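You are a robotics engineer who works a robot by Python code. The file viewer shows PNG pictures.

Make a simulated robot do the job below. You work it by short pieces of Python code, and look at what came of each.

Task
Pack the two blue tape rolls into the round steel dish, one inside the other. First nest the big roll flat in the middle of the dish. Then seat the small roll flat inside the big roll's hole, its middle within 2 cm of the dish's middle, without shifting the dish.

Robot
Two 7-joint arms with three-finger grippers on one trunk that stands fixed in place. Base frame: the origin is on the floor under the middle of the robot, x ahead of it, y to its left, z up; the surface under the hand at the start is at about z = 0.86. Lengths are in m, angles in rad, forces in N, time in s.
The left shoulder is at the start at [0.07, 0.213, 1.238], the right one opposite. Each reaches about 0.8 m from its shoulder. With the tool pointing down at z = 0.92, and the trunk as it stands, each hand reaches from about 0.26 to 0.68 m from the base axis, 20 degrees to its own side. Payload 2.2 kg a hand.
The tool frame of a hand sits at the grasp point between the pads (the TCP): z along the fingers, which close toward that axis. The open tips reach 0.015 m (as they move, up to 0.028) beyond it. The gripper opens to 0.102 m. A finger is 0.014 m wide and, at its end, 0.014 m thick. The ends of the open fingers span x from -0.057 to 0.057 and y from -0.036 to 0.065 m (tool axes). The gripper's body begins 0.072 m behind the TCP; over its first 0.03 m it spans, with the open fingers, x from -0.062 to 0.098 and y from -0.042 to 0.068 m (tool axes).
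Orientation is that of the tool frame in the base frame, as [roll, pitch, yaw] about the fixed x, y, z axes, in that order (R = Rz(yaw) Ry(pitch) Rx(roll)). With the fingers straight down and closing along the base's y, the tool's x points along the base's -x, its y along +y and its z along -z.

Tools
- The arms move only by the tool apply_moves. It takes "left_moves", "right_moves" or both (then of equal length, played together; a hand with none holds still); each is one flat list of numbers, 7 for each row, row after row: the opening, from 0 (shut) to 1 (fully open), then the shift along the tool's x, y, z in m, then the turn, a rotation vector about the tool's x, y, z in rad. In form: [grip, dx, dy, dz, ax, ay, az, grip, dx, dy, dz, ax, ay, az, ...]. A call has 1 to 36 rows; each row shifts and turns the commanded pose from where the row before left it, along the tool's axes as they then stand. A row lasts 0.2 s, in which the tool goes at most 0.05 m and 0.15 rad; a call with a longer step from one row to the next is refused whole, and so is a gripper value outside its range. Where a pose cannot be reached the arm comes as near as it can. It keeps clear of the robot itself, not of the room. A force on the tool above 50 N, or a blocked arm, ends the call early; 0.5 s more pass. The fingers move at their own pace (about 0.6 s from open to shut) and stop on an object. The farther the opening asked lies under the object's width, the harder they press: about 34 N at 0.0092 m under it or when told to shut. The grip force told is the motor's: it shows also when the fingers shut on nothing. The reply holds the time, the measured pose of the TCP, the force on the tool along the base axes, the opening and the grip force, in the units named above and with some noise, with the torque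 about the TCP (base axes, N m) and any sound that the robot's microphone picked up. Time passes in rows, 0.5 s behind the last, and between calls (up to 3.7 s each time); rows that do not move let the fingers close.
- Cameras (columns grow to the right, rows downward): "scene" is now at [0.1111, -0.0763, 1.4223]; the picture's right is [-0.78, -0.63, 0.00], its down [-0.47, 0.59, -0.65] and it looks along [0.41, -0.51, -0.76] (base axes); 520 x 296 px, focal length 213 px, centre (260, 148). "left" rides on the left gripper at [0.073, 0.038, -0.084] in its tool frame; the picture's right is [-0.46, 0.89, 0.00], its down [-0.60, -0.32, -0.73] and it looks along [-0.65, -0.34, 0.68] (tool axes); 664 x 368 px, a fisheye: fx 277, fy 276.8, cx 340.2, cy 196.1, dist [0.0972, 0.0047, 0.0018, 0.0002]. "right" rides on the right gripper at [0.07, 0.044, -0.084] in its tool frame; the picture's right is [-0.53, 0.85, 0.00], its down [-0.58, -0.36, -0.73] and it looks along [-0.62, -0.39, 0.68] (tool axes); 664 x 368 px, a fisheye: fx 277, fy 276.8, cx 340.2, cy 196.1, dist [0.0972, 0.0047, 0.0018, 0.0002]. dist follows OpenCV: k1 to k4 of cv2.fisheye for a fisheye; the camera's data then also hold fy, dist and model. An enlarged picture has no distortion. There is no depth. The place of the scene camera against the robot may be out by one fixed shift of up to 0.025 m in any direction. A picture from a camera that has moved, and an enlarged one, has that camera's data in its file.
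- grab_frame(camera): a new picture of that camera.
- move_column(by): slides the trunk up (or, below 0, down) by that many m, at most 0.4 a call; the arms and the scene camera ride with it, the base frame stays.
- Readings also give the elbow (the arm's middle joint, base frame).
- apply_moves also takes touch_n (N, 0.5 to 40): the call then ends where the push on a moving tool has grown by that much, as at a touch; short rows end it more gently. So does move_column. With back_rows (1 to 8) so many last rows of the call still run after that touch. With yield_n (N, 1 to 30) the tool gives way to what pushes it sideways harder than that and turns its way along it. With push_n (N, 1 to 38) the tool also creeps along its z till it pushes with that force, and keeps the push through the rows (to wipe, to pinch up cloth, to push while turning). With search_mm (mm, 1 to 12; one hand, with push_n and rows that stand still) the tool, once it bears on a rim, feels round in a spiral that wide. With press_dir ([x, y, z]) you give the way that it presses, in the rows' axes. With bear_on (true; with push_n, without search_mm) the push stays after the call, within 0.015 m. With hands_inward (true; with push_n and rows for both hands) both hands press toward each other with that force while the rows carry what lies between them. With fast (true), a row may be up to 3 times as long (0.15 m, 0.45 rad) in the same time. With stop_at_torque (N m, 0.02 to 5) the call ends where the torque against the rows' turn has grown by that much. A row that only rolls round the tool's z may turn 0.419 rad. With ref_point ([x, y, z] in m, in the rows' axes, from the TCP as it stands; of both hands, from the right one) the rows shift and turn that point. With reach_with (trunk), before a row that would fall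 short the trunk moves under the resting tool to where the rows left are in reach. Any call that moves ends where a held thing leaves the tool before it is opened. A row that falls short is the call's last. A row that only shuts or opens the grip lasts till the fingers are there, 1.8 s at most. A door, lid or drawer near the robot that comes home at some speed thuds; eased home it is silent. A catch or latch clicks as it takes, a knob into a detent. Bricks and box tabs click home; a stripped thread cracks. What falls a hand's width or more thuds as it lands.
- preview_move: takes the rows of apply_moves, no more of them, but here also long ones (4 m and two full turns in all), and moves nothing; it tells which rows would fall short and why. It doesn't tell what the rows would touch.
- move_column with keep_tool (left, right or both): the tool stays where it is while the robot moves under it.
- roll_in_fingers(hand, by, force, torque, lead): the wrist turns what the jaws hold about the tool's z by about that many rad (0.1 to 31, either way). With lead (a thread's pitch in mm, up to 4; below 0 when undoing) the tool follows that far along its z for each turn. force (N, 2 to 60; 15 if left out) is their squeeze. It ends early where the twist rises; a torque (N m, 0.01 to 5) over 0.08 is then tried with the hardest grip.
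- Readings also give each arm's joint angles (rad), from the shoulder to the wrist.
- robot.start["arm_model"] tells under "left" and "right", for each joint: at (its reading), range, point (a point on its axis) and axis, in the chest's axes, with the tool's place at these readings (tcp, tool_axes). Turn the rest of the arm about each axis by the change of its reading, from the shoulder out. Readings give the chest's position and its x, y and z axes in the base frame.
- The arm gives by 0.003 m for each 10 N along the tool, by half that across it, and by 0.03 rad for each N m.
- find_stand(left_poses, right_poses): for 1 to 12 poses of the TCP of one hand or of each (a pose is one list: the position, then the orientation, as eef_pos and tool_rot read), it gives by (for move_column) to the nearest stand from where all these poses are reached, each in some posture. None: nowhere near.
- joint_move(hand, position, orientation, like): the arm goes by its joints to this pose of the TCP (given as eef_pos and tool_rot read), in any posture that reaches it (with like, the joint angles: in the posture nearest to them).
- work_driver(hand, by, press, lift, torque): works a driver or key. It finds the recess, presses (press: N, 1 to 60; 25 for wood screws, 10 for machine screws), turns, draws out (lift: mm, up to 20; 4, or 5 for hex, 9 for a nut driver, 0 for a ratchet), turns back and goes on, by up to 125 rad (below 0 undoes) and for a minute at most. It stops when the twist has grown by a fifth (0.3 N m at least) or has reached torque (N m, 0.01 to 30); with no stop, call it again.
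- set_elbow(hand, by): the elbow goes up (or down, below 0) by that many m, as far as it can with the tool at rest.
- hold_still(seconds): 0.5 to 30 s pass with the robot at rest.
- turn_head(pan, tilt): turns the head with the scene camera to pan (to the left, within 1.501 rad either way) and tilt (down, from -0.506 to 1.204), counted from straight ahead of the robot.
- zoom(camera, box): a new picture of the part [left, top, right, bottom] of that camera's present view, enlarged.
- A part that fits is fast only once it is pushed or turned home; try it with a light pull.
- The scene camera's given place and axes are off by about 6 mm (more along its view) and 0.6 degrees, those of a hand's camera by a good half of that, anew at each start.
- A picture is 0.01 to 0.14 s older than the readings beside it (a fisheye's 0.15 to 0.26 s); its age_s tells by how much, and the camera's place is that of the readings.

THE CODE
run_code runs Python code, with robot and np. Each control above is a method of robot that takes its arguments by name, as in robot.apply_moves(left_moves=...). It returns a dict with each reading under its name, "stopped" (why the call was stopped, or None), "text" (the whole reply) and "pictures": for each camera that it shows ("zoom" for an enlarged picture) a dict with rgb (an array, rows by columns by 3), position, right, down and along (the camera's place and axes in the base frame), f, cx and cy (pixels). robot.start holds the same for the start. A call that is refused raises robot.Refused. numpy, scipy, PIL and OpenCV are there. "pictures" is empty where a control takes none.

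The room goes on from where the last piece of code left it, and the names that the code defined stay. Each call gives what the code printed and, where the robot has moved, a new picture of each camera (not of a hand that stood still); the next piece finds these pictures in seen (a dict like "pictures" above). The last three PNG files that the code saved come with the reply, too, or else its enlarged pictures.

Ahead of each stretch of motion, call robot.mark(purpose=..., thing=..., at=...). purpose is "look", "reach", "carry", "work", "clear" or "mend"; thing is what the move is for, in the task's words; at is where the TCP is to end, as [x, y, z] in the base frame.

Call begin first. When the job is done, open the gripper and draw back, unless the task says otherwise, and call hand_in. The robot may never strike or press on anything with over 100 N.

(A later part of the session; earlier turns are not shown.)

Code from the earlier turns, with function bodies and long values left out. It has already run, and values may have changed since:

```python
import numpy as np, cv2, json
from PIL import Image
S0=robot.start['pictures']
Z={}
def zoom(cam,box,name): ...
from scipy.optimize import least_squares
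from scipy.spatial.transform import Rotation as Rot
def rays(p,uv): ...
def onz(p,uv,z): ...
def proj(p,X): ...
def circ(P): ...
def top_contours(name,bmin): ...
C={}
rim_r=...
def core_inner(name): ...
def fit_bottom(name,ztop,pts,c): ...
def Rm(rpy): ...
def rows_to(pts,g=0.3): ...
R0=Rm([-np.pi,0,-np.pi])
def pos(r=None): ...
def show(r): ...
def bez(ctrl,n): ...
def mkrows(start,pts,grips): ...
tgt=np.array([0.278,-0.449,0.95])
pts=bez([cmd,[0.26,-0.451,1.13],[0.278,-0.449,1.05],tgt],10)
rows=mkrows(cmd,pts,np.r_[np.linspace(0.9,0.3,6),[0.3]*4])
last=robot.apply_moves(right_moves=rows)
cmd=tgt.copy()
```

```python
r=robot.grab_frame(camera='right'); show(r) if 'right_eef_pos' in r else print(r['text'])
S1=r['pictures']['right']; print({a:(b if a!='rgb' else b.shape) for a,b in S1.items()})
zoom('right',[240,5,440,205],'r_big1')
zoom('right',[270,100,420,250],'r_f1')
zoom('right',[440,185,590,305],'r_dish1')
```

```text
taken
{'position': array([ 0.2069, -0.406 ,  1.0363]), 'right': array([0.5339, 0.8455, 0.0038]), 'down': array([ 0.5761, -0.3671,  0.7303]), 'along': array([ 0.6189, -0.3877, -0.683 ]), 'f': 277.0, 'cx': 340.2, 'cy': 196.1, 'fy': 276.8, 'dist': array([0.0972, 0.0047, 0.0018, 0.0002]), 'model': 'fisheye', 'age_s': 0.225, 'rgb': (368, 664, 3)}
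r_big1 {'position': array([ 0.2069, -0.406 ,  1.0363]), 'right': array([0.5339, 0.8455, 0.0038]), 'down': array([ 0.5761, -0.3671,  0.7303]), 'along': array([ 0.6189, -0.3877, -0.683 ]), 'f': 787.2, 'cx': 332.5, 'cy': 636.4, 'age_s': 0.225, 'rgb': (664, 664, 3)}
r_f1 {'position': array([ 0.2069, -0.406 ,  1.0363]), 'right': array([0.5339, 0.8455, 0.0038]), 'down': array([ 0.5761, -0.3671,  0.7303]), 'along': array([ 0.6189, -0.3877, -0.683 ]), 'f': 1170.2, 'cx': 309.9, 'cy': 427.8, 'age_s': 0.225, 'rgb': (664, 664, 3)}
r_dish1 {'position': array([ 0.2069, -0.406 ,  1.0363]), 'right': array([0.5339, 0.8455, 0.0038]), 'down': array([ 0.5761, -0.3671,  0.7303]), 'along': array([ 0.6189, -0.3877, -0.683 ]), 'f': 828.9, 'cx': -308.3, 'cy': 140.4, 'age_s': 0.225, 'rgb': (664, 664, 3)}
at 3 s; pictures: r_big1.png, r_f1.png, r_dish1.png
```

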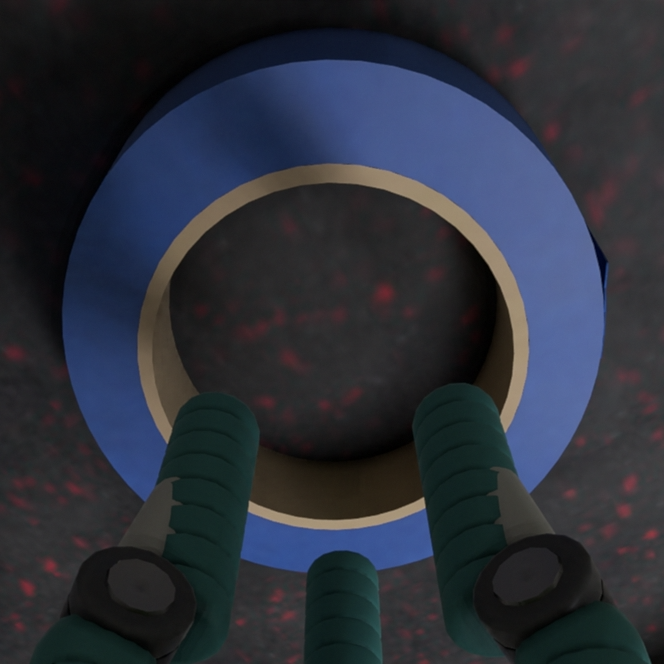

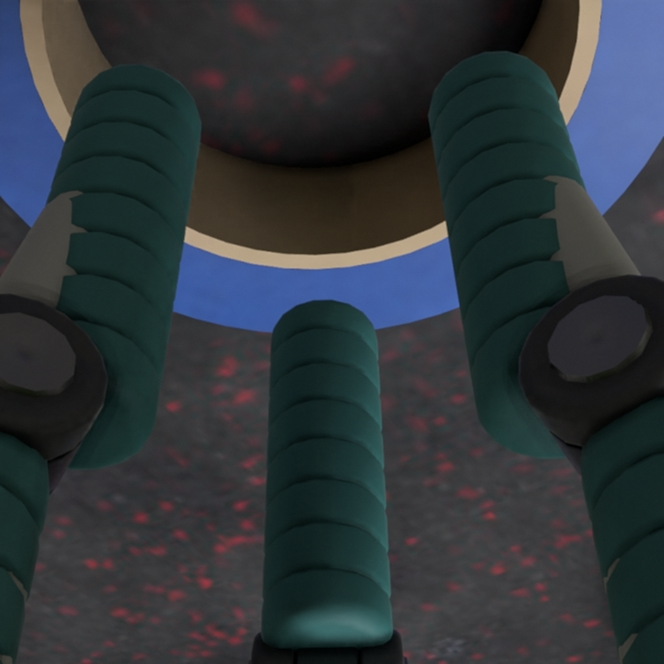

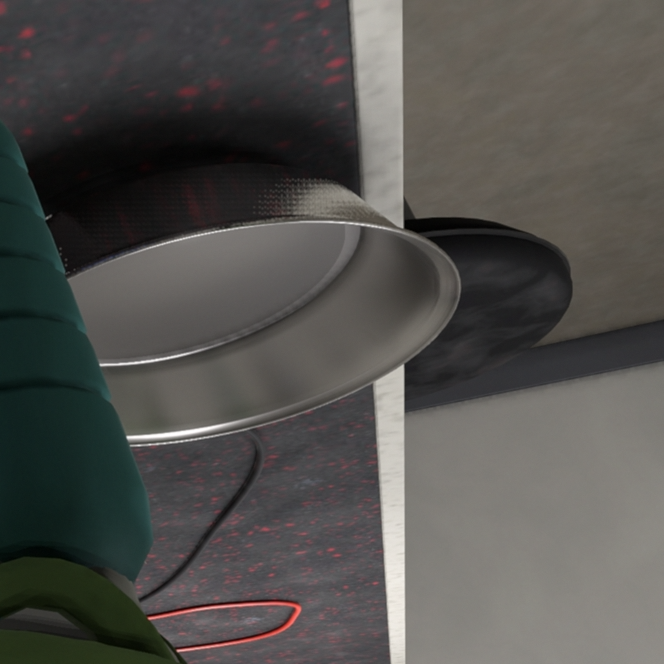

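```python
# nominal camera in tool frame
def tool_cam(p,P,R): return R.T@(p['position']-P), np.stack([R.T@p['right'],R.T@p['down'],R.T@p['along']],1)
c0,A0=tool_cam(S0['right'],pos(robot.start),Rm(robot.start['right_tool_rot']))
c1,A1=tool_cam(S1,pos(),Rm(last['right_tool_rot']))
print(c0,c1); print(A0); print(A1)
def fmask(name):
    im=cv2.GaussianBlur(Z[name]['rgb'],(0,0),0.8).astype(float)
    return ((im[...,1]>im[...,0]*1.3+2)&(im[...,2]<im[...,1]*1.25)).astype(np.uint8)
for n in ['r_fL','r_fR','r_fM','r_f1']:
    m=fmask(n); m=cv2.morphologyEx(m,cv2.MORPH_CLOSE,np.ones((5,5),np.uint8)); m=cv2.morphologyEx(m,cv2.MORPH_OPEN,np.ones((5,5),np.uint8))
    cs,_=cv2.findContours(m,cv2.RETR_EXTERNAL,cv2.CHAIN_APPROX_NONE)
    C[n]=np.vstack([c[:,0] for c in cs if len(c)>300]).astype(float)
ims=[]
for n in ['r_fL','r_fR','r_fM','r_f1']:
    im=Z[n]['rgb'].copy()
    for u,v in C[n].astype(int): im[v,u]=(255,255,0)
    ims.append(im)
Image.fromarray(np.vstack([np.hstack(ims[:2]),np.hstack(ims[2:])])).save('m.png')
```

```text
[ 0.06947326  0.0450075  -0.08397179] [ 0.06910511  0.0441911  -0.0844122 ]
[[-0.5360004  -0.5762834  -0.61686787]
 [ 0.84418189 -0.36680505 -0.39077818]
 [-0.00104449 -0.73021673  0.68312324]]
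[[-0.53440753 -0.57734178 -0.61730288]
 [ 0.8451849  -0.36700917 -0.38847217]
 [-0.00223029 -0.72936441  0.68400586]]
at 3 s; pictures: m.png
```

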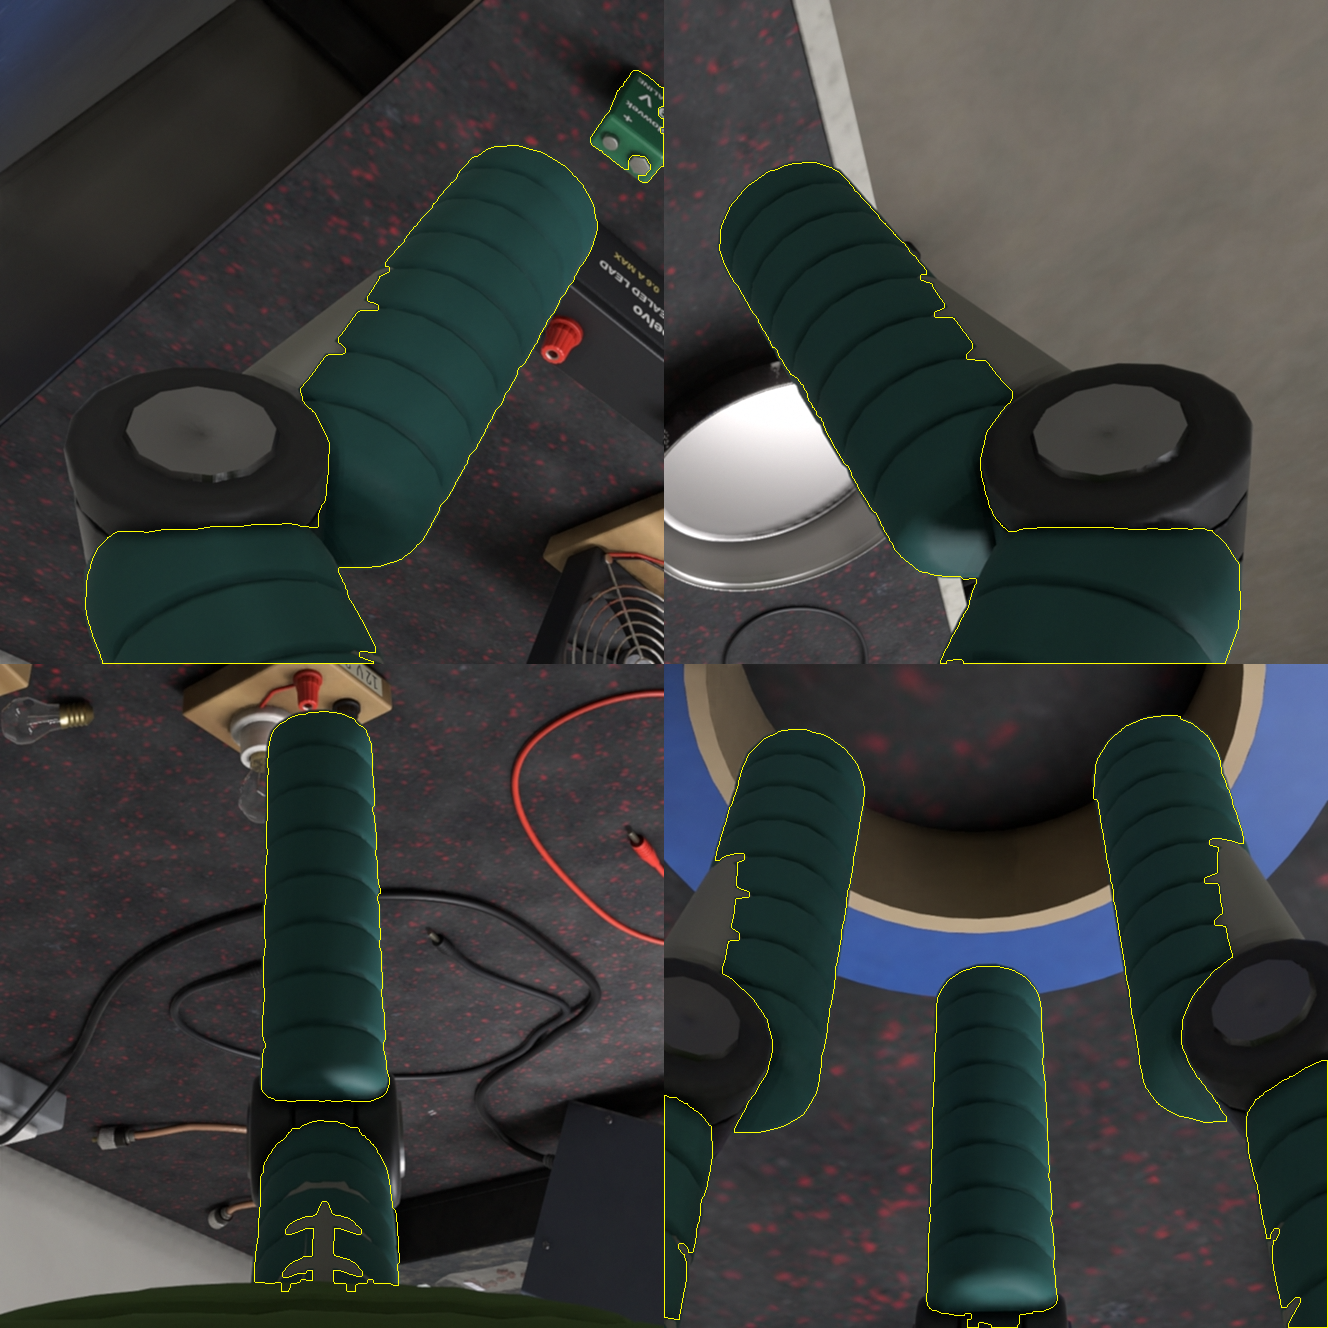

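```python
def sel(n,f): P=C[n]; return P[f(P[:,0],P[:,1])][::4]
obs=[('r_fL',330,0,sel('r_fL',lambda u,v:((v<255)&(u<600)&(v>140)&~((u>585)&(v<190)))|((u>440)&(u<600)&(v>255)&(v<490)))),
     ('r_fR',90,0,sel('r_fR',lambda u,v:(v<265)|((u<215)&(v<500)))),
     ('r_fM',210,0,sel('r_fM',lambda u,v:(v<380))),
     ('r_f1',330,1,sel('r_f1',lambda u,v:((u<230)&(v<180))|((u>150)&(u<230)&(v<380)))),
     ('r_f1',90,1,sel('r_f1',lambda u,v:((u>420)&(v<170))|((u>420)&(u<480)&(v<380)))),
     ('r_f1',210,1,sel('r_f1',lambda u,v:(u>250)&(u<400)&(v<590)))]
cN=(c0+c1)/2; U,_,Vt=np.linalg.svd((A0+A1)/2); AN=U@Vt
def camrays(p,uv):
    n=(uv-[p['cx']-0.5,p['cy']-0.5])/p['f']; d=np.c_[n,np.ones(len(n))]; return d/np.linalg.norm(d,axis=1,keepdims=True)
ts=np.linspace(0.06,0.22,641)
def fres(q):
    A=Rot.from_rotvec(q[:3]).as_matrix()@AN; c=cN+q[3:6]
    rc=q[6:8]; zt=q[8:10]; rf=q[10]; fil=q[11]
    out=[]
    for n,a,k,uv in obs:
        d=camrays(Z[n],uv)@A.T
        X=c+d[:,None,:]*ts[None,:,None]
        ax=rc[k]*np.array([np.cos(np.radians(a)),np.sin(np.radians(a))])
        dr=np.linalg.norm(X[...,:2]-ax,axis=2)-(rf-fil); dz=X[...,2]-(zt[k]-fil)
        s=np.hypot(np.maximum(dr,0),np.maximum(dz,0))+np.minimum(np.maximum(dr,dz),0)-fil
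        out.append(s.min(1)/0.0002/3)
    out.append(q[:3]/0.006); out.append(q[3:6]/0.003)
    out.append([(rc[0]-0.0568)/0.0005,(rc[1]-0.0215)/0.0005,(zt[0]-0.015)/0.001,(fil-0.003)/0.001])
    return np.concatenate(out)
f=least_squares(fres,[0,0,0,0,0,0,0.0568,0.0215,0.015,0.028,0.007,0.003],loss='soft_l1',x_scale=0.001)
print(np.round(f.x,4),np.std(f.fun)); print(np.sqrt(np.diag(np.linalg.inv(f.jac.T@f.jac))).round(4))
qc=f.x.copy()
def fix(p,q=None):
    q=qc if q is None else q
    A=np.stack([p['right'],p['down'],p['along']],1); Rt=A@AN.T
    U,_,Vt=np.linalg.svd(Rt); Rt=U@Vt
    A2=Rt@Rot.from_rotvec(q[:3]).as_matrix()@AN
    o=dict(p); o.update(position=p['position']+Rt@q[3:6],right=A2[:,0],down=A2[:,1],along=A2[:,2])
    if p.get('model')!='fisheye': o.update(cx=p['cx']-0.5,cy=p['cy']-0.5)
    return o
im=Z['r_big1']['rgb'].astype(int)
m=((im[...,2]-im[...,0]>15)&(im[...,2]>im[...,1]*1.3)).astype(np.uint8)
cs,_=cv2.findContours(m,cv2.RETR_CCOMP,cv2.CHAIN_APPROX_NONE)
P=np.vstack([c[:,0] for c in cs if len(c)>200]).astype(float)
rr=np.hypot(P[:,0]-333,(P[:,1]-346)*1.06)
inner=P[(abs(rr-195)<12)&(P[:,1]<400)]
for z in [0.878,0.882,0.886]:
    print(z,'near',circ(onz(fix(Z['r_big1']),inner,z))[0].round(4),'far',circ(onz(fix(Z['r_big']),C['r_big'][1],z))[0].round(4))
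rim_r1=[(70,274),(130,250),(200,231),(280,220),(350,221),(410,231),(450,256),(461,285),(450,315),(415,355),(360,389),(290,416),(210,436),(135,445)]
for z in [0.89,0.895,0.90]:
    print(z,circ(onz(fix(Z['r_dish1']),rim_r1,z))[0].round(4),circ(onz(fix(Z['r_dish']),rim_r,z))[0].round(4))
```

```text
[-0.0014  0.0083 -0.0012 -0.0027 -0.0034 -0.0008  0.0562  0.022   0.0151
  0.028   0.0065  0.0036] 0.3163292476655698
[0.0022 0.0027 0.0011 0.0008 0.0005 0.0014 0.0006 0.0002 0.001  0.001
 0.0001 0.0009]
0.878 near [ 0.2827 -0.4552  0.0423] far [ 0.2793 -0.4524  0.0415]
0.882 near [ 0.2808 -0.454   0.0413] far [ 0.2774 -0.4521  0.0411]
0.886 near [ 0.279  -0.4529  0.0402] far [ 0.2755 -0.4518  0.0407]
0.89 [ 0.5288 -0.3991  0.0774] [ 0.5177 -0.4001  0.0749]
0.895 [ 0.5179 -0.3994  0.0748] [ 0.5124 -0.4003  0.074 ]
0.9 [ 0.5071 -0.3998  0.0722] [ 0.507  -0.4006  0.0731]
at 3 s; pictures: none, as the robot has not moved
```

```python
cur=np.array([0.2762,-0.4503,0.952])
tgt=np.array([0.2795,-0.4535,0.895])
pts=bez([cur,[0.2795,-0.4535,0.935],tgt],4)
pts=np.vstack([pts,[tgt]*3])
rows=mkrows(cur,pts,[0.3,0.3,0.3,0.3,0.43,0.50,0.56])
robot.mark(purpose='reach',thing='big blue tape roll',at=[float(x) for x in tgt])
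last=robot.apply_moves(right_moves=rows); show(last)
```

```text
stopped None
  time 4.7
  right_eef_pos [0.2806, -0.4521, 0.8948]
  right_tool_rot [3.135, 0.0, 3.141]
  right_force [-0.1, -0.2, -0.9]
  right_moment [-0.03, -0.01, 0.0]
  right_finger_gap 0.0543
  right_gripper_force 0.0
  right_joint angles [1.442, -0.134, 1.937, 2.075, 1.874, 1.309, 1.136]
  right_elbow [0.3711, -0.2005, 1.1918]
  chest position [-0.0005, -0.0001, 1.2382]
  > right joints allow a turn about the tool's z of: [1.92, -4.538]
at 5 s; pictures: scene, right
```

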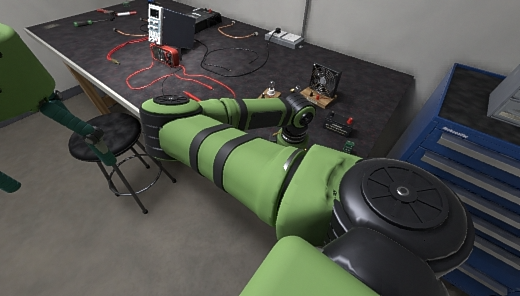

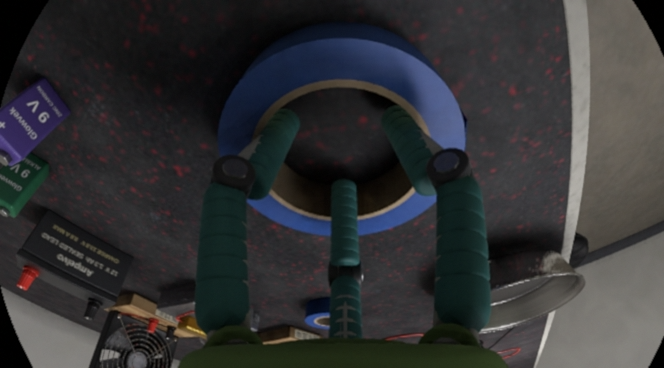

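```python
print(last['text'])
zoom('right',[210,10,475,275],'r_big2')
zoom('right',[225,85,325,185],'r_c1')
zoom('right',[365,85,465,185],'r_c2')
```

```text
time: 4.7
left_eef_pos: [0.4064, -0.0742, 1.2235]
left_tool_rot: [-3.141, 0.001, -3.141]
left_force: [0.4, -0.9, -0.1]
left_mean force: [0.05, -0.03, -0.07]
left_moment: [0.01, -0.03, -0.04]
left_finger_gap: 0.0996
left_gripper_force: 0.0
left_joint angles: [1.99, 0.019, -1.422, 1.379, 1.962, -1.791, 1.436]
left_elbow: [0.3451, 0.1901, 1.362]
right_eef_pos: [0.2806, -0.4521, 0.8948]
right_tool_rot: [3.135, 0.0, 3.141]
right_force: [-0.1, -0.2, -0.9]
right_mean force: [0.05, 0.06, -0.46]
right_moment: [-0.03, -0.01, 0.0]
right_finger_gap: 0.0543
right_gripper_force: 0.0
right_joint angles: [1.442, -0.134, 1.937, 2.075, 1.874, 1.309, 1.136]
right_elbow: [0.3711, -0.2005, 1.1918]
right joints allow a turn about the tool's z of: [1.92, -4.538]
trunk travel left (down, up): [-0.775, 0.165]
chest position: [-0.0005, -0.0001, 1.2382]
chest axes: [[1.0, 0.0, -0.0001], [0.0, 1.0, 0.0001], [0.0001, -0.0001, 1.0]]
head pan, tilt: [-0.895, 0.859]
r_big2 {'position': array([ 0.2105, -0.4083,  0.9796]), 'right': array([0.5348, 0.8449, 0.0042]), 'down': array([ 0.5769, -0.3689,  0.7287]), 'along': array([ 0.6173, -0.3873, -0.6848]), 'f': 581.5, 'cx': 325.3, 'cy': 476.1, 'age_s': 0.216, 'rgb': (664, 664, 3)}
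r_c1 {'position': array([ 0.2105, -0.4083,  0.9796]), 'right': array([0.5348, 0.8449, 0.0042]), 'down': array([ 0.5769, -0.3689,  0.7287]), 'along': array([ 0.6173, -0.3873, -0.6848]), 'f': 1673.7, 'cx': 755.8, 'cy': 730.4, 'age_s': 0.216, 'rgb': (664, 664, 3)}
r_c2 {'position': array([ 0.2105, -0.4083,  0.9796]), 'right': array([0.5348, 0.8449, 0.0042]), 'down': array([ 0.5769, -0.3689,  0.7287]), 'along': array([ 0.6173, -0.3873, -0.6848]), 'f': 1645.9, 'cx': -148.0, 'cy': 726.4, 'age_s': 0.216, 'rgb': (664, 664, 3)}
at 5 s; pictures: r_big2.png, r_c1.png, r_c2.png
```

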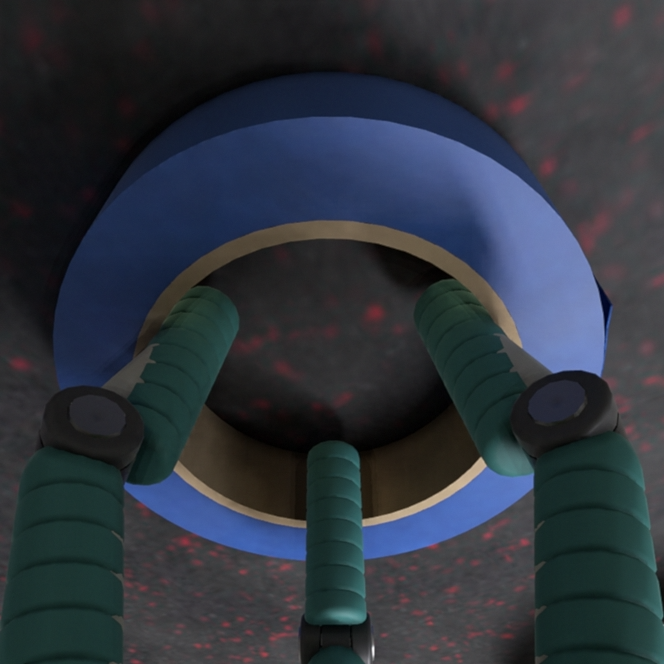

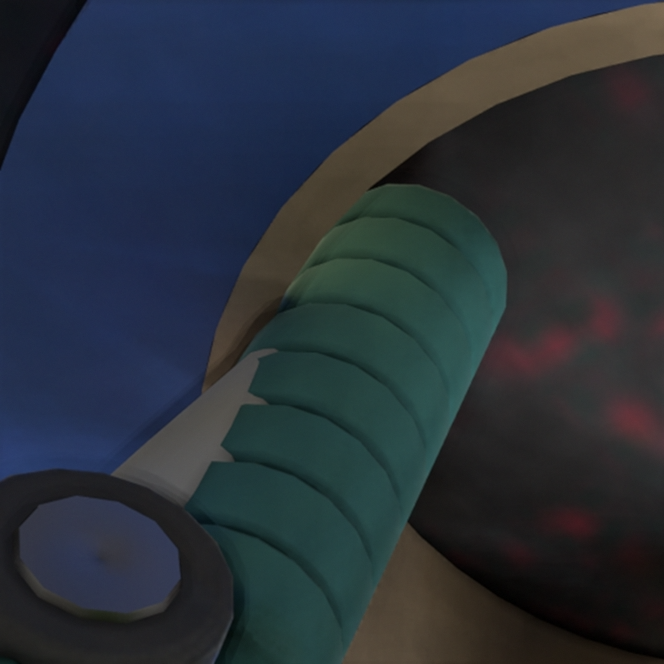

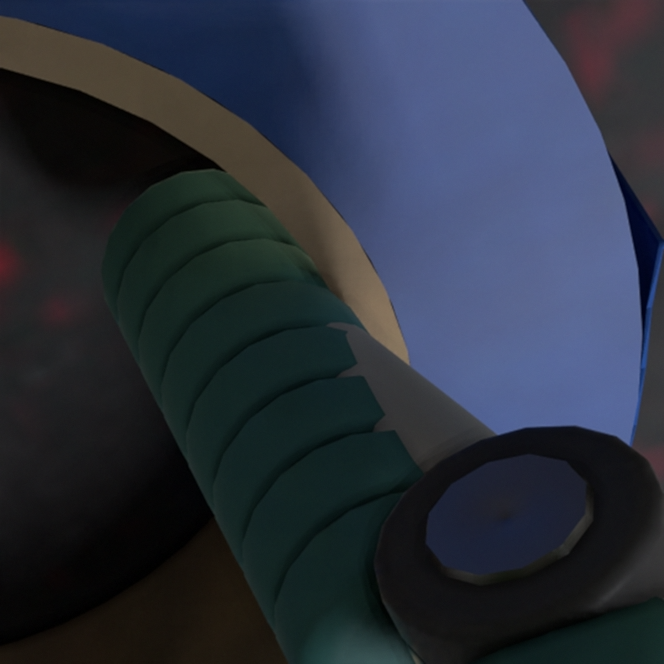

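```python
def fcont(n):
    m=fmask(n); m=cv2.morphologyEx(m,cv2.MORPH_CLOSE,np.ones((5,5),np.uint8)); m=cv2.morphologyEx(m,cv2.MORPH_OPEN,np.ones((5,5),np.uint8))
    cs,_=cv2.findContours(m,cv2.RETR_EXTERNAL,cv2.CHAIN_APPROX_NONE)
    C[n]=np.vstack([c[:,0] for c in cs if len(c)>200]).astype(float)
for n in ['r_big2','r_c1','r_c2']: fcont(n)
Ac=Rot.from_rotvec(qc[:3]).as_matrix()@AN; cc=cN+qc[3:6]
def fit_finger(n,a,uv,r0):
    d=camrays(Z[n],uv)@Ac.T; X=cc+d[:,None,:]*ts[None,:,None]; rf,fil=qc[10],qc[11]
    def res(q):
        ax=q[0]*np.array([np.cos(np.radians(a)),np.sin(np.radians(a))])
        dr=np.linalg.norm(X[...,:2]-ax,axis=2)-(rf-fil); dz=X[...,2]-(q[1]-fil)
        return (np.hypot(np.maximum(dr,0),np.maximum(dz,0))+np.minimum(np.maximum(dr,dz),0)-fil).min(1)
    f=least_squares(res,[r0,0.027],loss='soft_l1',f_scale=0.0002,x_scale=0.001); return f.x.round(4),np.std(f.fun).round(5)
print(fit_finger('r_c1',330,sel('r_c1',lambda u,v:(u>370)&(v<600)),0.033))
print(fit_finger('r_c2',90,sel('r_c2',lambda u,v:(u<230)&(v<560)),0.033))
def tool_onz(n,uv,z):
    d=camrays(Z[n],np.array(uv,float))@Ac.T; t=(z-cc[2])/d[:,2]; return cc+d*t[:,None]
hole=[(330,239),(280,245),(240,259),(200,283),(380,245),(420,262),(450,280),(300,520),(260,512),(220,494),(185,470),(390,515),(430,499),(465,473)]
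outer=[(335,117),(250,130),(180,162),(110,218),(65,290),(53,340),(420,128),(500,168),(570,235),(605,320),(260,552),(180,522),(420,548),(490,517)]
for z in [0.010,0.012,0.014]:
    print(z,circ(tool_onz('r_big2',hole,z)),circ(tool_onz('r_big2',outer,z)))
```

```text
(array([0.0303, 0.0253]), np.float64(0.00125))
(array([0.0298, 0.0251]), np.float64(0.00121))
0.01 (array([-0.00163916, -0.00130823,  0.03731408]), np.float64(0.0002932354983690925)) (array([-0.00132915, -0.00037863,  0.05439481]), np.float64(0.0004887632005904949))
0.012 (array([-0.0030761 , -0.00220035,  0.03809934]), np.float64(0.0002995309781928598)) (array([-0.0027596 , -0.00125156,  0.05553842]), np.float64(0.0004992061137738632))
0.014 (array([-0.00451303, -0.00309242,  0.03888458]), np.float64(0.00030583467523080627)) (array([-0.00419004, -0.00212447,  0.056682  ]), np.float64(0.0005096504949762332))
at 5 s; pictures: none, as the robot has not moved
```

```python
def fit_finger2(n,a,uv,r0):
    d=camrays(Z[n],uv)@Ac.T; X=cc+d[:,None,:]*ts[None,:,None]; rf,fil=qc[10],qc[11]
    u=np.array([np.cos(np.radians(a)),np.sin(np.radians(a)),0])
    def res(q):
        tip=q[0]*u+[0,0,q[1]]; ax=np.array([0,0,np.cos(q[2])])-u*np.sin(q[2])
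        Y=X-tip; h=Y@ax
        dr=np.linalg.norm(Y-h[...,None]*ax,axis=2)-(rf-fil); dz=h+fil
        return (np.hypot(np.maximum(dr,0),np.maximum(dz,0))+np.minimum(np.maximum(dr,dz),0)-fil).min(1)
    f=least_squares(res,[r0,0.027,0],loss='soft_l1',f_scale=0.0002,x_scale=[0.001,0.001,0.03]); return f.x.round(4),np.std(f.fun).round(5)
print(fit_finger2('r_c1',330,sel('r_c1',lambda u,v:(u>370)&(v<600)),0.033))
print(fit_finger2('r_c2',90,sel('r_c2',lambda u,v:(u<230)&(v<560)),0.033))
for n,a,k,uv in obs:
    if a!=210: print(n,a,fit_finger2(n,a,uv,qc[6+k]))
ims=[]
for n in ['r_c1','r_c2']:
    im=Z[n]['rgb'].copy()
    for u,v in C[n].astype(int): im[v,u]=(255,255,0)
    ims.append(im)
Image.fromarray(np.hstack(ims)).save('m.png')
```

```text
(array([0.0282, 0.0253, 0.1331]), np.float64(5e-05))
(array([0.0276, 0.025 , 0.1434]), np.float64(8e-05))
r_fL 330 (array([0.056 , 0.0149, 0.0144]), np.float64(9e-05))
r_fR 90 (array([0.0559, 0.0147, 0.017 ]), np.float64(9e-05))
r_f1 330 (array([0.0217, 0.0279, 0.0206]), np.float64(6e-05))
r_f1 90 (array([0.0217, 0.0281, 0.0197]), np.float64(8e-05))
at 5 s; pictures: m.png
```

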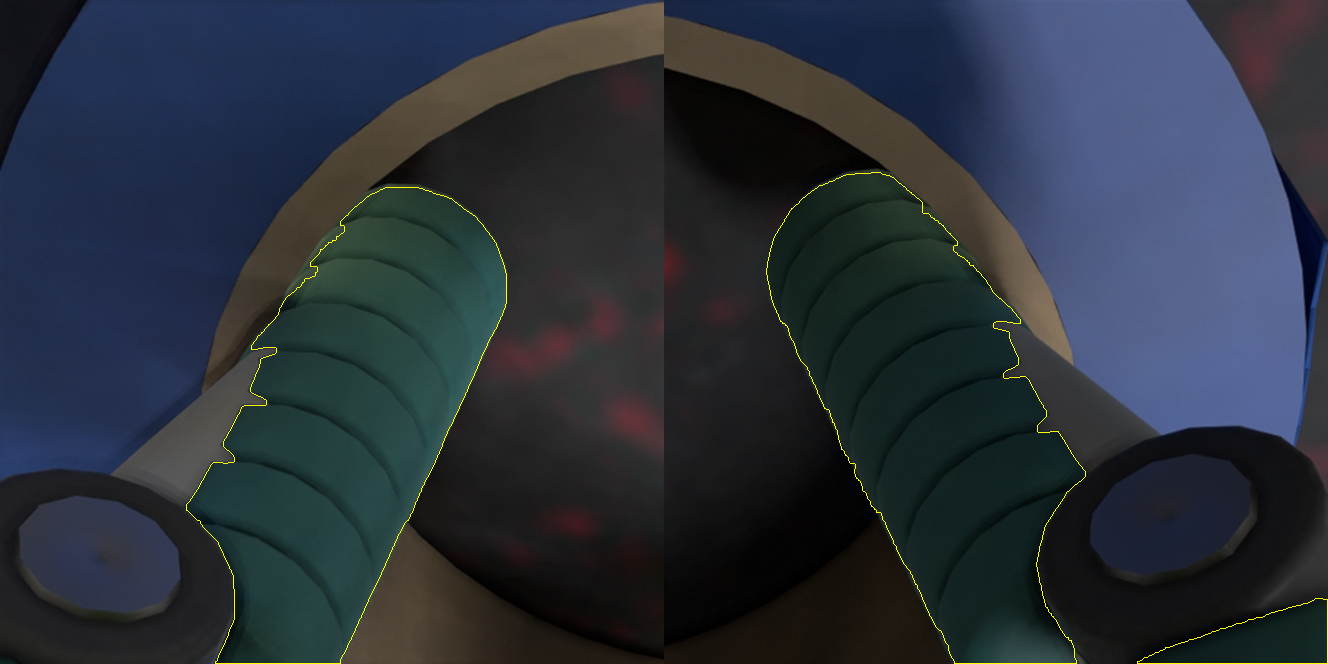

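```python
G=0.56
cur=np.array([0.2802,-0.4526,0.895])
tgt=cur+[0,0,0.012]
pts=np.vstack([bez([cur,tgt],3),[tgt]*3])
robot.mark(purpose='carry',thing='big blue tape roll',at=[0.512,-0.400,0.897])
last=robot.apply_moves(right_moves=mkrows(cur,pts,G)); show(last); print([l for l in last['text'].split('\n') if 'mean' in l])
zoom('right',[210,10,475,275],'r_big3')
```

```text
stopped None
  time 5.9
  right_eef_pos [0.2802, -0.4513, 0.9063]
  right_tool_rot [3.135, 0.0, 3.141]
  right_force [-0.3, -0.4, -1.3]
  right_moment [0.0, -0.01, -0.01]
  right_finger_gap 0.0543
  right_gripper_force 0.0
  right_joint angles [1.464, -0.14, 1.913, 2.098, 1.847, 1.325, 1.131]
  right_elbow [0.3705, -0.1971, 1.1975]
  chest position [-0.0005, -0.0001, 1.2382]
  > right joints allow a turn about the tool's z of: [1.92, -4.363]
['left_mean force: [-0.11, 0.46, -0.32]', 'right_mean force: [-0.2, -0.23, -0.88]']
r_big3 {'position': array([ 0.2086, -0.4069,  0.9917]), 'right': array([0.5336, 0.8458, 0.0028]), 'down': array([ 0.578 , -0.3671,  0.7288]), 'along': array([ 0.6174, -0.3872, -0.6848]), 'f': 581.5, 'cx': 325.3, 'cy': 476.1, 'age_s': 0.231, 'rgb': (664, 664, 3)}
at 6 s; pictures: scene, right, r_big3.png
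```

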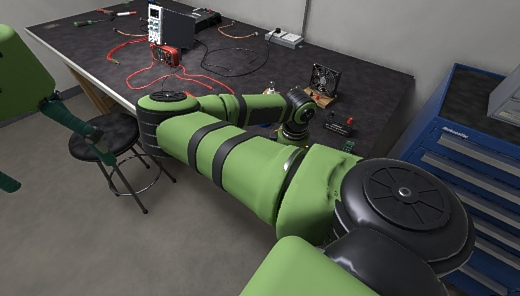

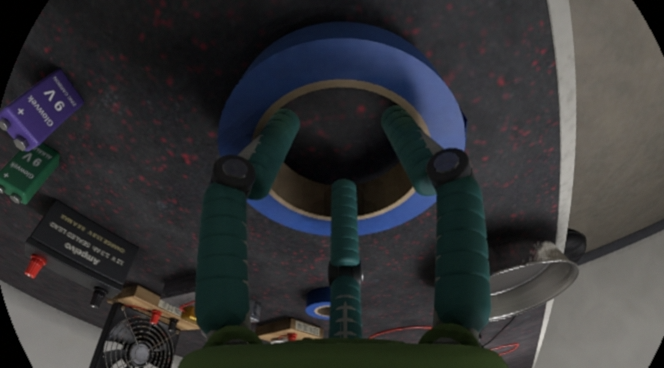

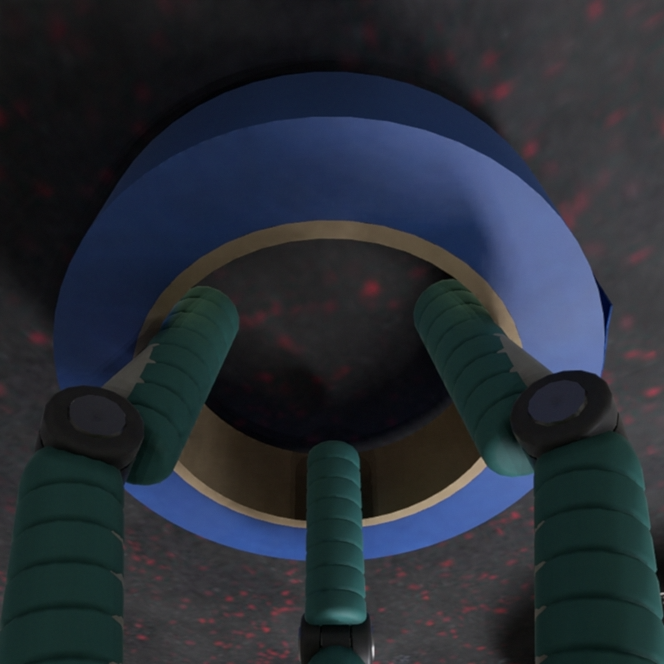

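```python
a=Z['r_big2']['rgb'].astype(np.float32); b=Z['r_big3']['rgb'].astype(np.float32)
for (y0,y1,x0,x1) in [(205,250,300,360),(500,560,240,300),(480,540,380,440)]:
    ta=(a[...,2]-a[...,0])[y0:y1,x0:x1]; tb=(b[...,2]-b[...,0])[y0-5:y1+5,x0:x1]
    print('shift px',np.argmax(cv2.matchTemplate(tb,ta,cv2.TM_CCOEFF_NORMED))-5)
cur=np.array([0.2802,-0.4520,0.9068])
tgt=np.array([0.512,-0.400,0.953])
pts=bez([cur,[0.285,-0.451,0.965],[0.36,-0.434,0.965],[0.48,-0.407,0.96],tgt],14)
print(pts.round(3))
rows=mkrows(cur,pts,G)
print(robot.preview_move(right_moves=rows)['text'])
last=robot.apply_moves(right_moves=rows); show(last)
zoom('right',[170,0,515,345],'r_dish2')
```

```text
shift px 0
shift px 0
shift px 0
[[ 0.281 -0.452  0.914]
 [ 0.285 -0.451  0.925]
 [ 0.295 -0.449  0.938]
 [ 0.312 -0.445  0.948]
 [ 0.334 -0.44   0.954]
 [ 0.359 -0.434  0.958]
 [ 0.385 -0.429  0.96 ]
 [ 0.41  -0.423  0.96 ]
 [ 0.435 -0.417  0.96 ]
 [ 0.458 -0.412  0.959]
 [ 0.478 -0.408  0.957]
 [ 0.494 -0.404  0.956]
 [ 0.505 -0.402  0.954]
 [ 0.512 -0.4    0.953]]
every row is in reach
stopped None
  time 9.9
  right_eef_pos [0.5138, -0.3986, 0.9507]
  right_tool_rot [-3.139, 0.0, 3.141]
  right_force [0.3, -0.3, -0.3]
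  right_moment [0.0, -0.06, 0.01]
  right_finger_gap 0.0543
  right_gripper_force 0.1
  right_joint angles [1.721, -0.182, 2.068, 1.367, 1.309, 1.148, 2.051]
  right_elbow [0.3716, -0.1827, 1.2704]
  chest position [-0.0008, -0.0003, 1.2404]
  > right joints allow a turn about the tool's z of: [0.873, -5.236]
r_dish2 {'position': array([ 0.4439, -0.3562,  1.0365]), 'right': array([ 0.5352,  0.8447, -0.0012]), 'down': array([ 0.5763, -0.3641,  0.7317]), 'along': array([ 0.6176, -0.3923, -0.6817]), 'f': 420.0, 'cx': 326.4, 'cy': 386.2, 'age_s': 0.216, 'rgb': (664, 664, 3)}
at 10 s; pictures: scene, right, r_dish2.png
```

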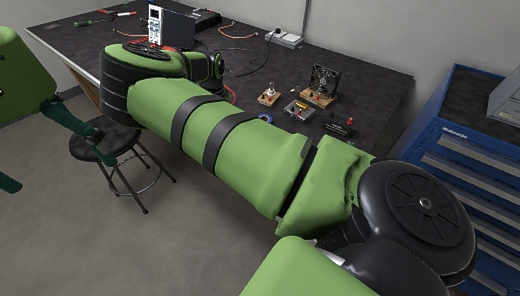

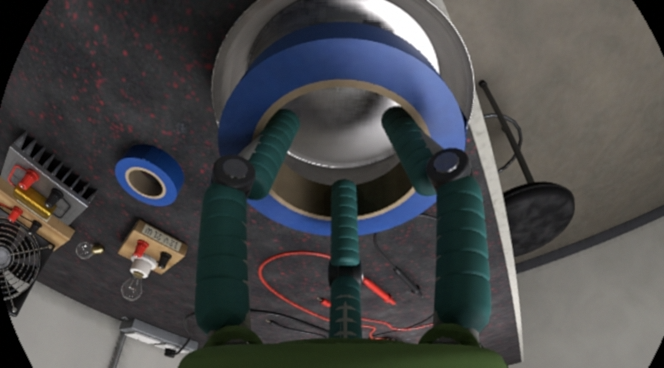

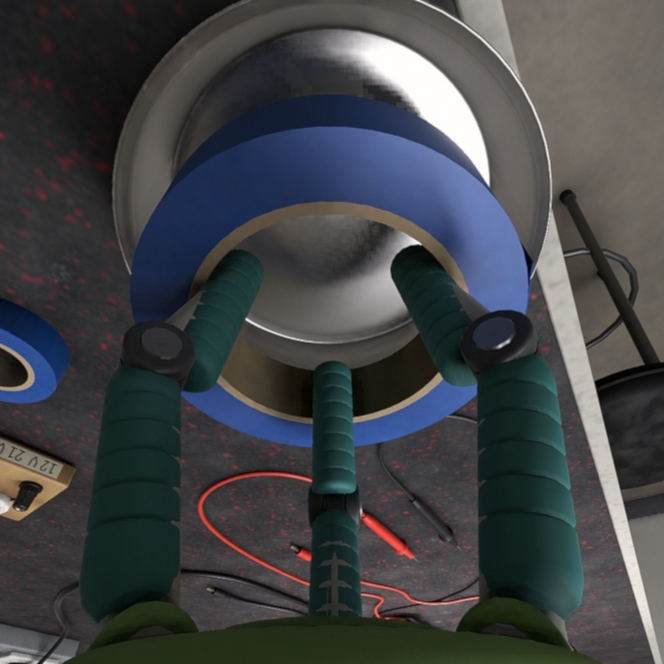

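```python
zoom('right',[105,130,195,220],'r_small2')
S3=seen['right']
rim2=[(130,272),(117,235),(112,195),(118,145),(137,98),(165,58),(200,25),(240,1),(432,2),(470,27),(505,63),(532,108),(548,155),(552,200),(547,240),(536,272)]
im=Z['r_dish2']['rgb'].copy()
for u,v in rim2: cv2.circle(im,(u,v),2,(255,0,0),-1)
Image.fromarray(cv2.resize(im[:400],None,fx=2,fy=2,interpolation=cv2.INTER_CUBIC)).save('m.png')
for z in [0.89,0.895,0.90]:
    c=circ(onz(fix(Z['r_dish2']),rim2,z)); print(z,c[0].round(4),c[1])
fl2=[(175,170),(190,115),(225,70),(275,40),(330,28),(385,38),(435,68),(470,112),(488,170),(250,320),(290,337),(330,343),(370,337),(410,318)]
for z in [0.858,0.862,0.866]:
    c=circ(onz(fix(Z['r_dish2']),fl2,z)); print('floor',z,c[0].round(4),c[1])
C['r_small2']=top_contours('r_small2',105)
for z in [0.873,0.877,0.881]:
    print(z,[circ(onz(fix(Z[n]),C[n][k],z))[0].round(4) for n in ['r_small','r_small2'] for k in (0,1)])
print('held roll',circ(onz(fix(Z['r_big3']),outer,0.9917-0.0842+0.0008-0.0125))[0], 'tcp from cam',Z['r_big3']['position']-R0@cN, Z['r_dish2']['position']-R0@cN)
```

```text
r_small2 {'position': array([ 0.4439, -0.3562,  1.0365]), 'right': array([ 0.5352,  0.8447, -0.0012]), 'down': array([ 0.5763, -0.3641,  0.7317]), 'along': array([ 0.6176, -0.3923, -0.6817]), 'f': 1381.3, 'cx': 1439.5, 'cy': 462.1, 'age_s': 0.216, 'rgb': (664, 664, 3)}
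0.89 [ 0.5215 -0.4052  0.0807] 0.0002985823413256535
0.895 [ 0.519  -0.4037  0.078 ] 0.0002884320365025218
0.9 [ 0.5164 -0.4021  0.0752] 0.0002782818325661135
floor 0.858 [ 0.5205 -0.405   0.0673] 0.0004104808256814792
floor 0.862 [ 0.5189 -0.404   0.0658] 0.00040120816221690225
floor 0.866 [ 0.5172 -0.403   0.0643] 0.0003919364434138755
0.873 [array([ 0.4764, -0.5896,  0.0305]), array([ 0.4764, -0.5897,  0.0204]), array([ 0.4824, -0.5983,  0.0314]), array([ 0.4824, -0.5984,  0.0209])]
0.877 [array([ 0.4727, -0.588 ,  0.0302]), array([ 0.4727, -0.5881,  0.0202]), array([ 0.4815, -0.5924,  0.0306]), array([ 0.4815, -0.5926,  0.0204])]
0.881 [array([ 0.469 , -0.5864,  0.0299]), array([ 0.469 , -0.5865,  0.02  ]), array([ 0.4806, -0.5866,  0.0299]), array([ 0.4807, -0.5868,  0.0199])]
held roll [ 0.28036135 -0.45218832  0.05524533] tcp from cam [ 0.27788919 -0.4514993   0.907508  ] [ 0.51318919 -0.4007993   0.952308  ]
at 10 s; pictures: r_small2.png, m.png
```

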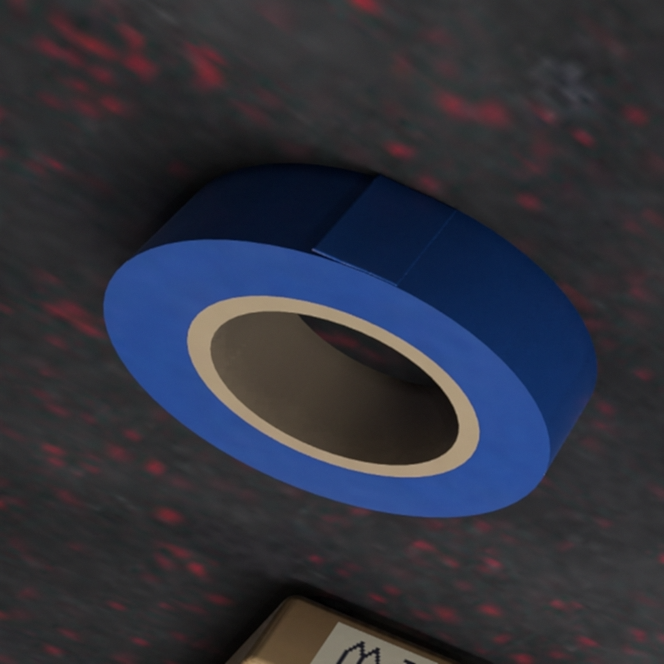

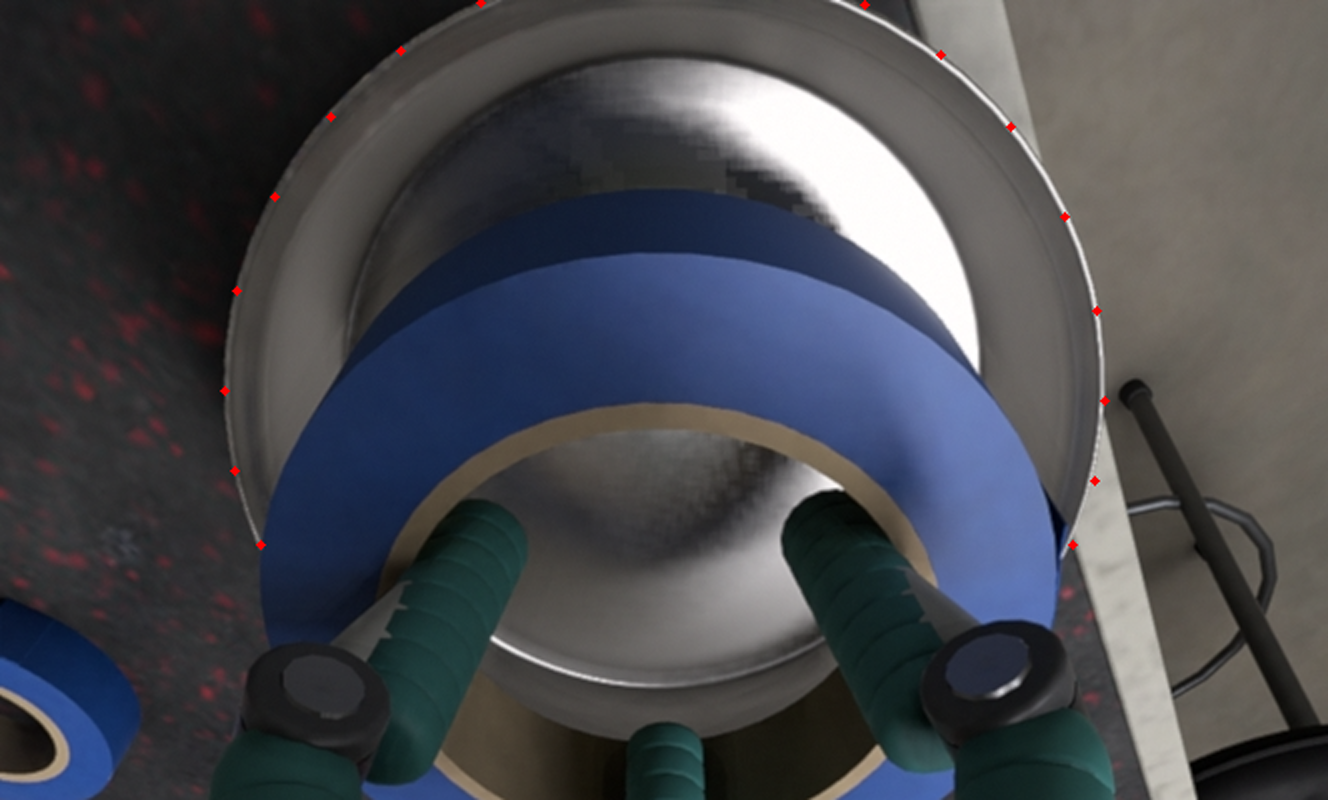

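```python
cur=np.array([0.5135,-0.3997,0.9515])
tgt=cur+[0.0004,-0.0004,-0.057]
zs=np.array([0.012,0.027,0.041,0.049,0.053,0.055,0.057])/0.057
pts=cur+zs[:,None]*(tgt-cur)
robot.mark(purpose='carry',thing='big blue tape roll',at=[float(x) for x in tgt])
last=robot.apply_moves(right_moves=mkrows(cur,pts,G),touch_n=2.5); show(last)
zoom('right',[170,0,515,345],'r_dish3')
```

```text
stopped stopped in row 5 (right hand): the force on the tool changed by as much as was asked; the commanded pose now lies on the row's line, as far along as the tool got
  time 12.6
  right_eef_pos [0.5148, -0.3993, 0.9062]
  right_tool_rot [-3.139, 0.002, 3.141]
  right_force [-0.8, -0.3, -0.4]
  right_moment [-0.03, 0.03, -0.01]
  right_finger_gap 0.0543
  right_gripper_force 0.1
  right_joint angles [1.628, -0.154, 2.098, 1.304, 1.361, 1.087, 2.058]
  right_elbow [0.3697, -0.1919, 1.2433]
  chest position [-0.0006, -0.0002, 1.2404]
  > right joints allow a turn about the tool's z of: [0.873, -5.236]
  > stopped in row 5 (right hand): the force on the tool changed by as much as was asked; the commanded pose now lies on the row's line, as far along as the tool got
r_dish3 {'position': array([ 0.4438, -0.3551,  0.991 ]), 'right': array([5.344e-01, 8.453e-01, 1.000e-04]), 'down': array([ 0.5744, -0.3632,  0.7337]), 'along': array([ 0.6202, -0.392 , -0.6796]), 'f': 420.0, 'cx': 326.4, 'cy': 386.2, 'age_s': 0.216, 'rgb': (664, 664, 3)}
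at 13 s; pictures: scene, right, r_dish3.png
```

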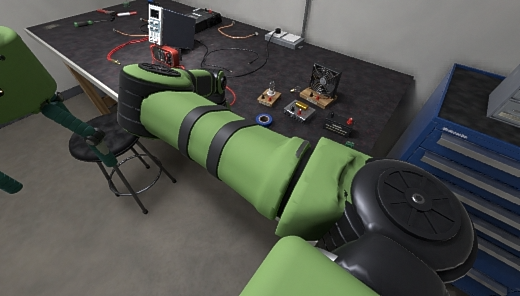

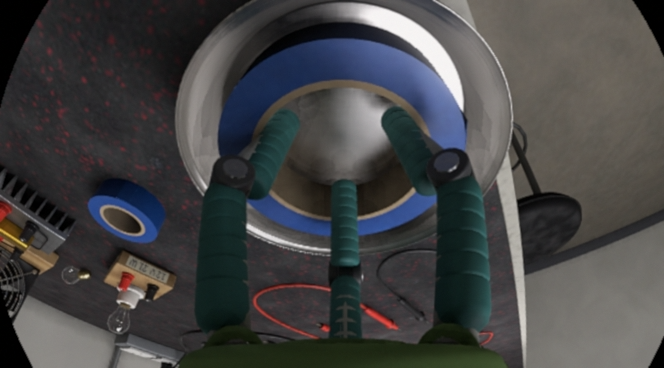

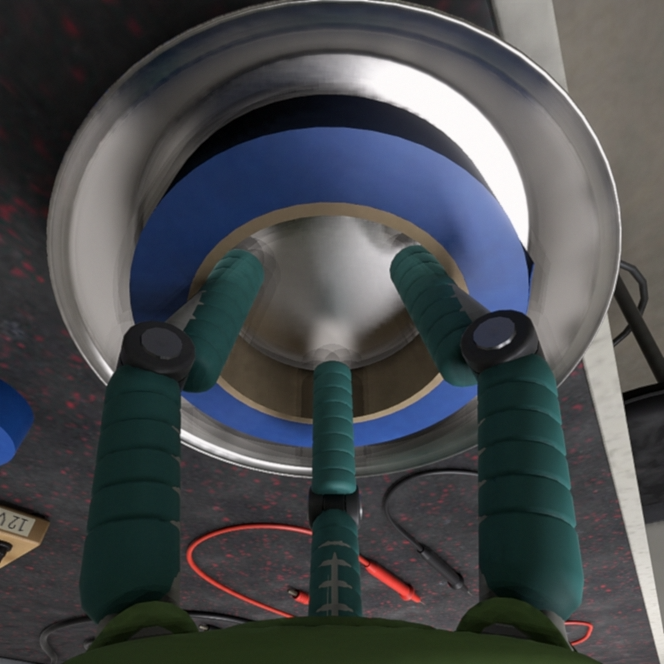

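```python
r=robot.hold_still(seconds=1.5); show(r); print([l for l in r['text'].split('\n') if 'mean' in l]); last=r
zoom('right',[270,140,420,260],'r_in')
zoom('right',[330,0,500,140],'r_out')
rim3=[(48,235),(55,185),(80,130),(120,80),(180,35),(250,8),(420,8),(490,35),(550,80),(592,135),(615,190),(621,245),(612,300),(585,355),(52,280),(75,345),(105,385),(200,449),(250,468),(300,475),(400,472),(460,455)]
for z in [0.895,0.898,0.90]:
    c=circ(onz(fix(Z['r_dish3']),rim3,z)); print(z,c[0].round(4),c[1])
```

```text
stopped None
  time 14.1
  right_eef_pos [0.5147, -0.3993, 0.9062]
  right_tool_rot [-3.139, 0.002, 3.141]
  right_force [0.3, 0.4, -0.8]
  right_moment [0.0, -0.01, -0.02]
  right_finger_gap 0.0543
  right_gripper_force 0.1
  right_joint angles [1.628, -0.152, 2.098, 1.304, 1.361, 1.089, 2.058]
  right_elbow [0.3697, -0.1919, 1.2433]
  chest position [-0.0008, -0.0002, 1.2404]
['left_mean force: [0.23, 0.0, 0.1]', 'right_mean force: [-0.26, 0.12, -0.38]']
r_in {'position': array([ 0.4437, -0.3551,  0.991 ]), 'right': array([ 0.5343,  0.8454, -0.    ]), 'down': array([ 0.5747, -0.3631,  0.7335]), 'along': array([ 0.62  , -0.3918, -0.6798]), 'f': 1189.9, 'cx': 309.8, 'cy': 314.1, 'age_s': 0.215, 'rgb': (664, 664, 3)}
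r_out {'position': array([ 0.4437, -0.3551,  0.991 ]), 'right': array([ 0.5343,  0.8454, -0.    ]), 'down': array([ 0.5747, -0.3631,  0.7335]), 'along': array([ 0.62  , -0.3918, -0.6798]), 'f': 871.2, 'cx': 36.4, 'cy': 806.1, 'age_s': 0.215, 'rgb': (664, 664, 3)}
0.895 [ 0.5191 -0.4023  0.0782] 0.0006929309595702586
0.898 [ 0.5168 -0.401   0.0758] 0.0006705192001951255
0.9 [ 0.5153 -0.4     0.0741] 0.0006555872916433963
at 14 s; pictures: scene, r_in.png, r_out.png
```

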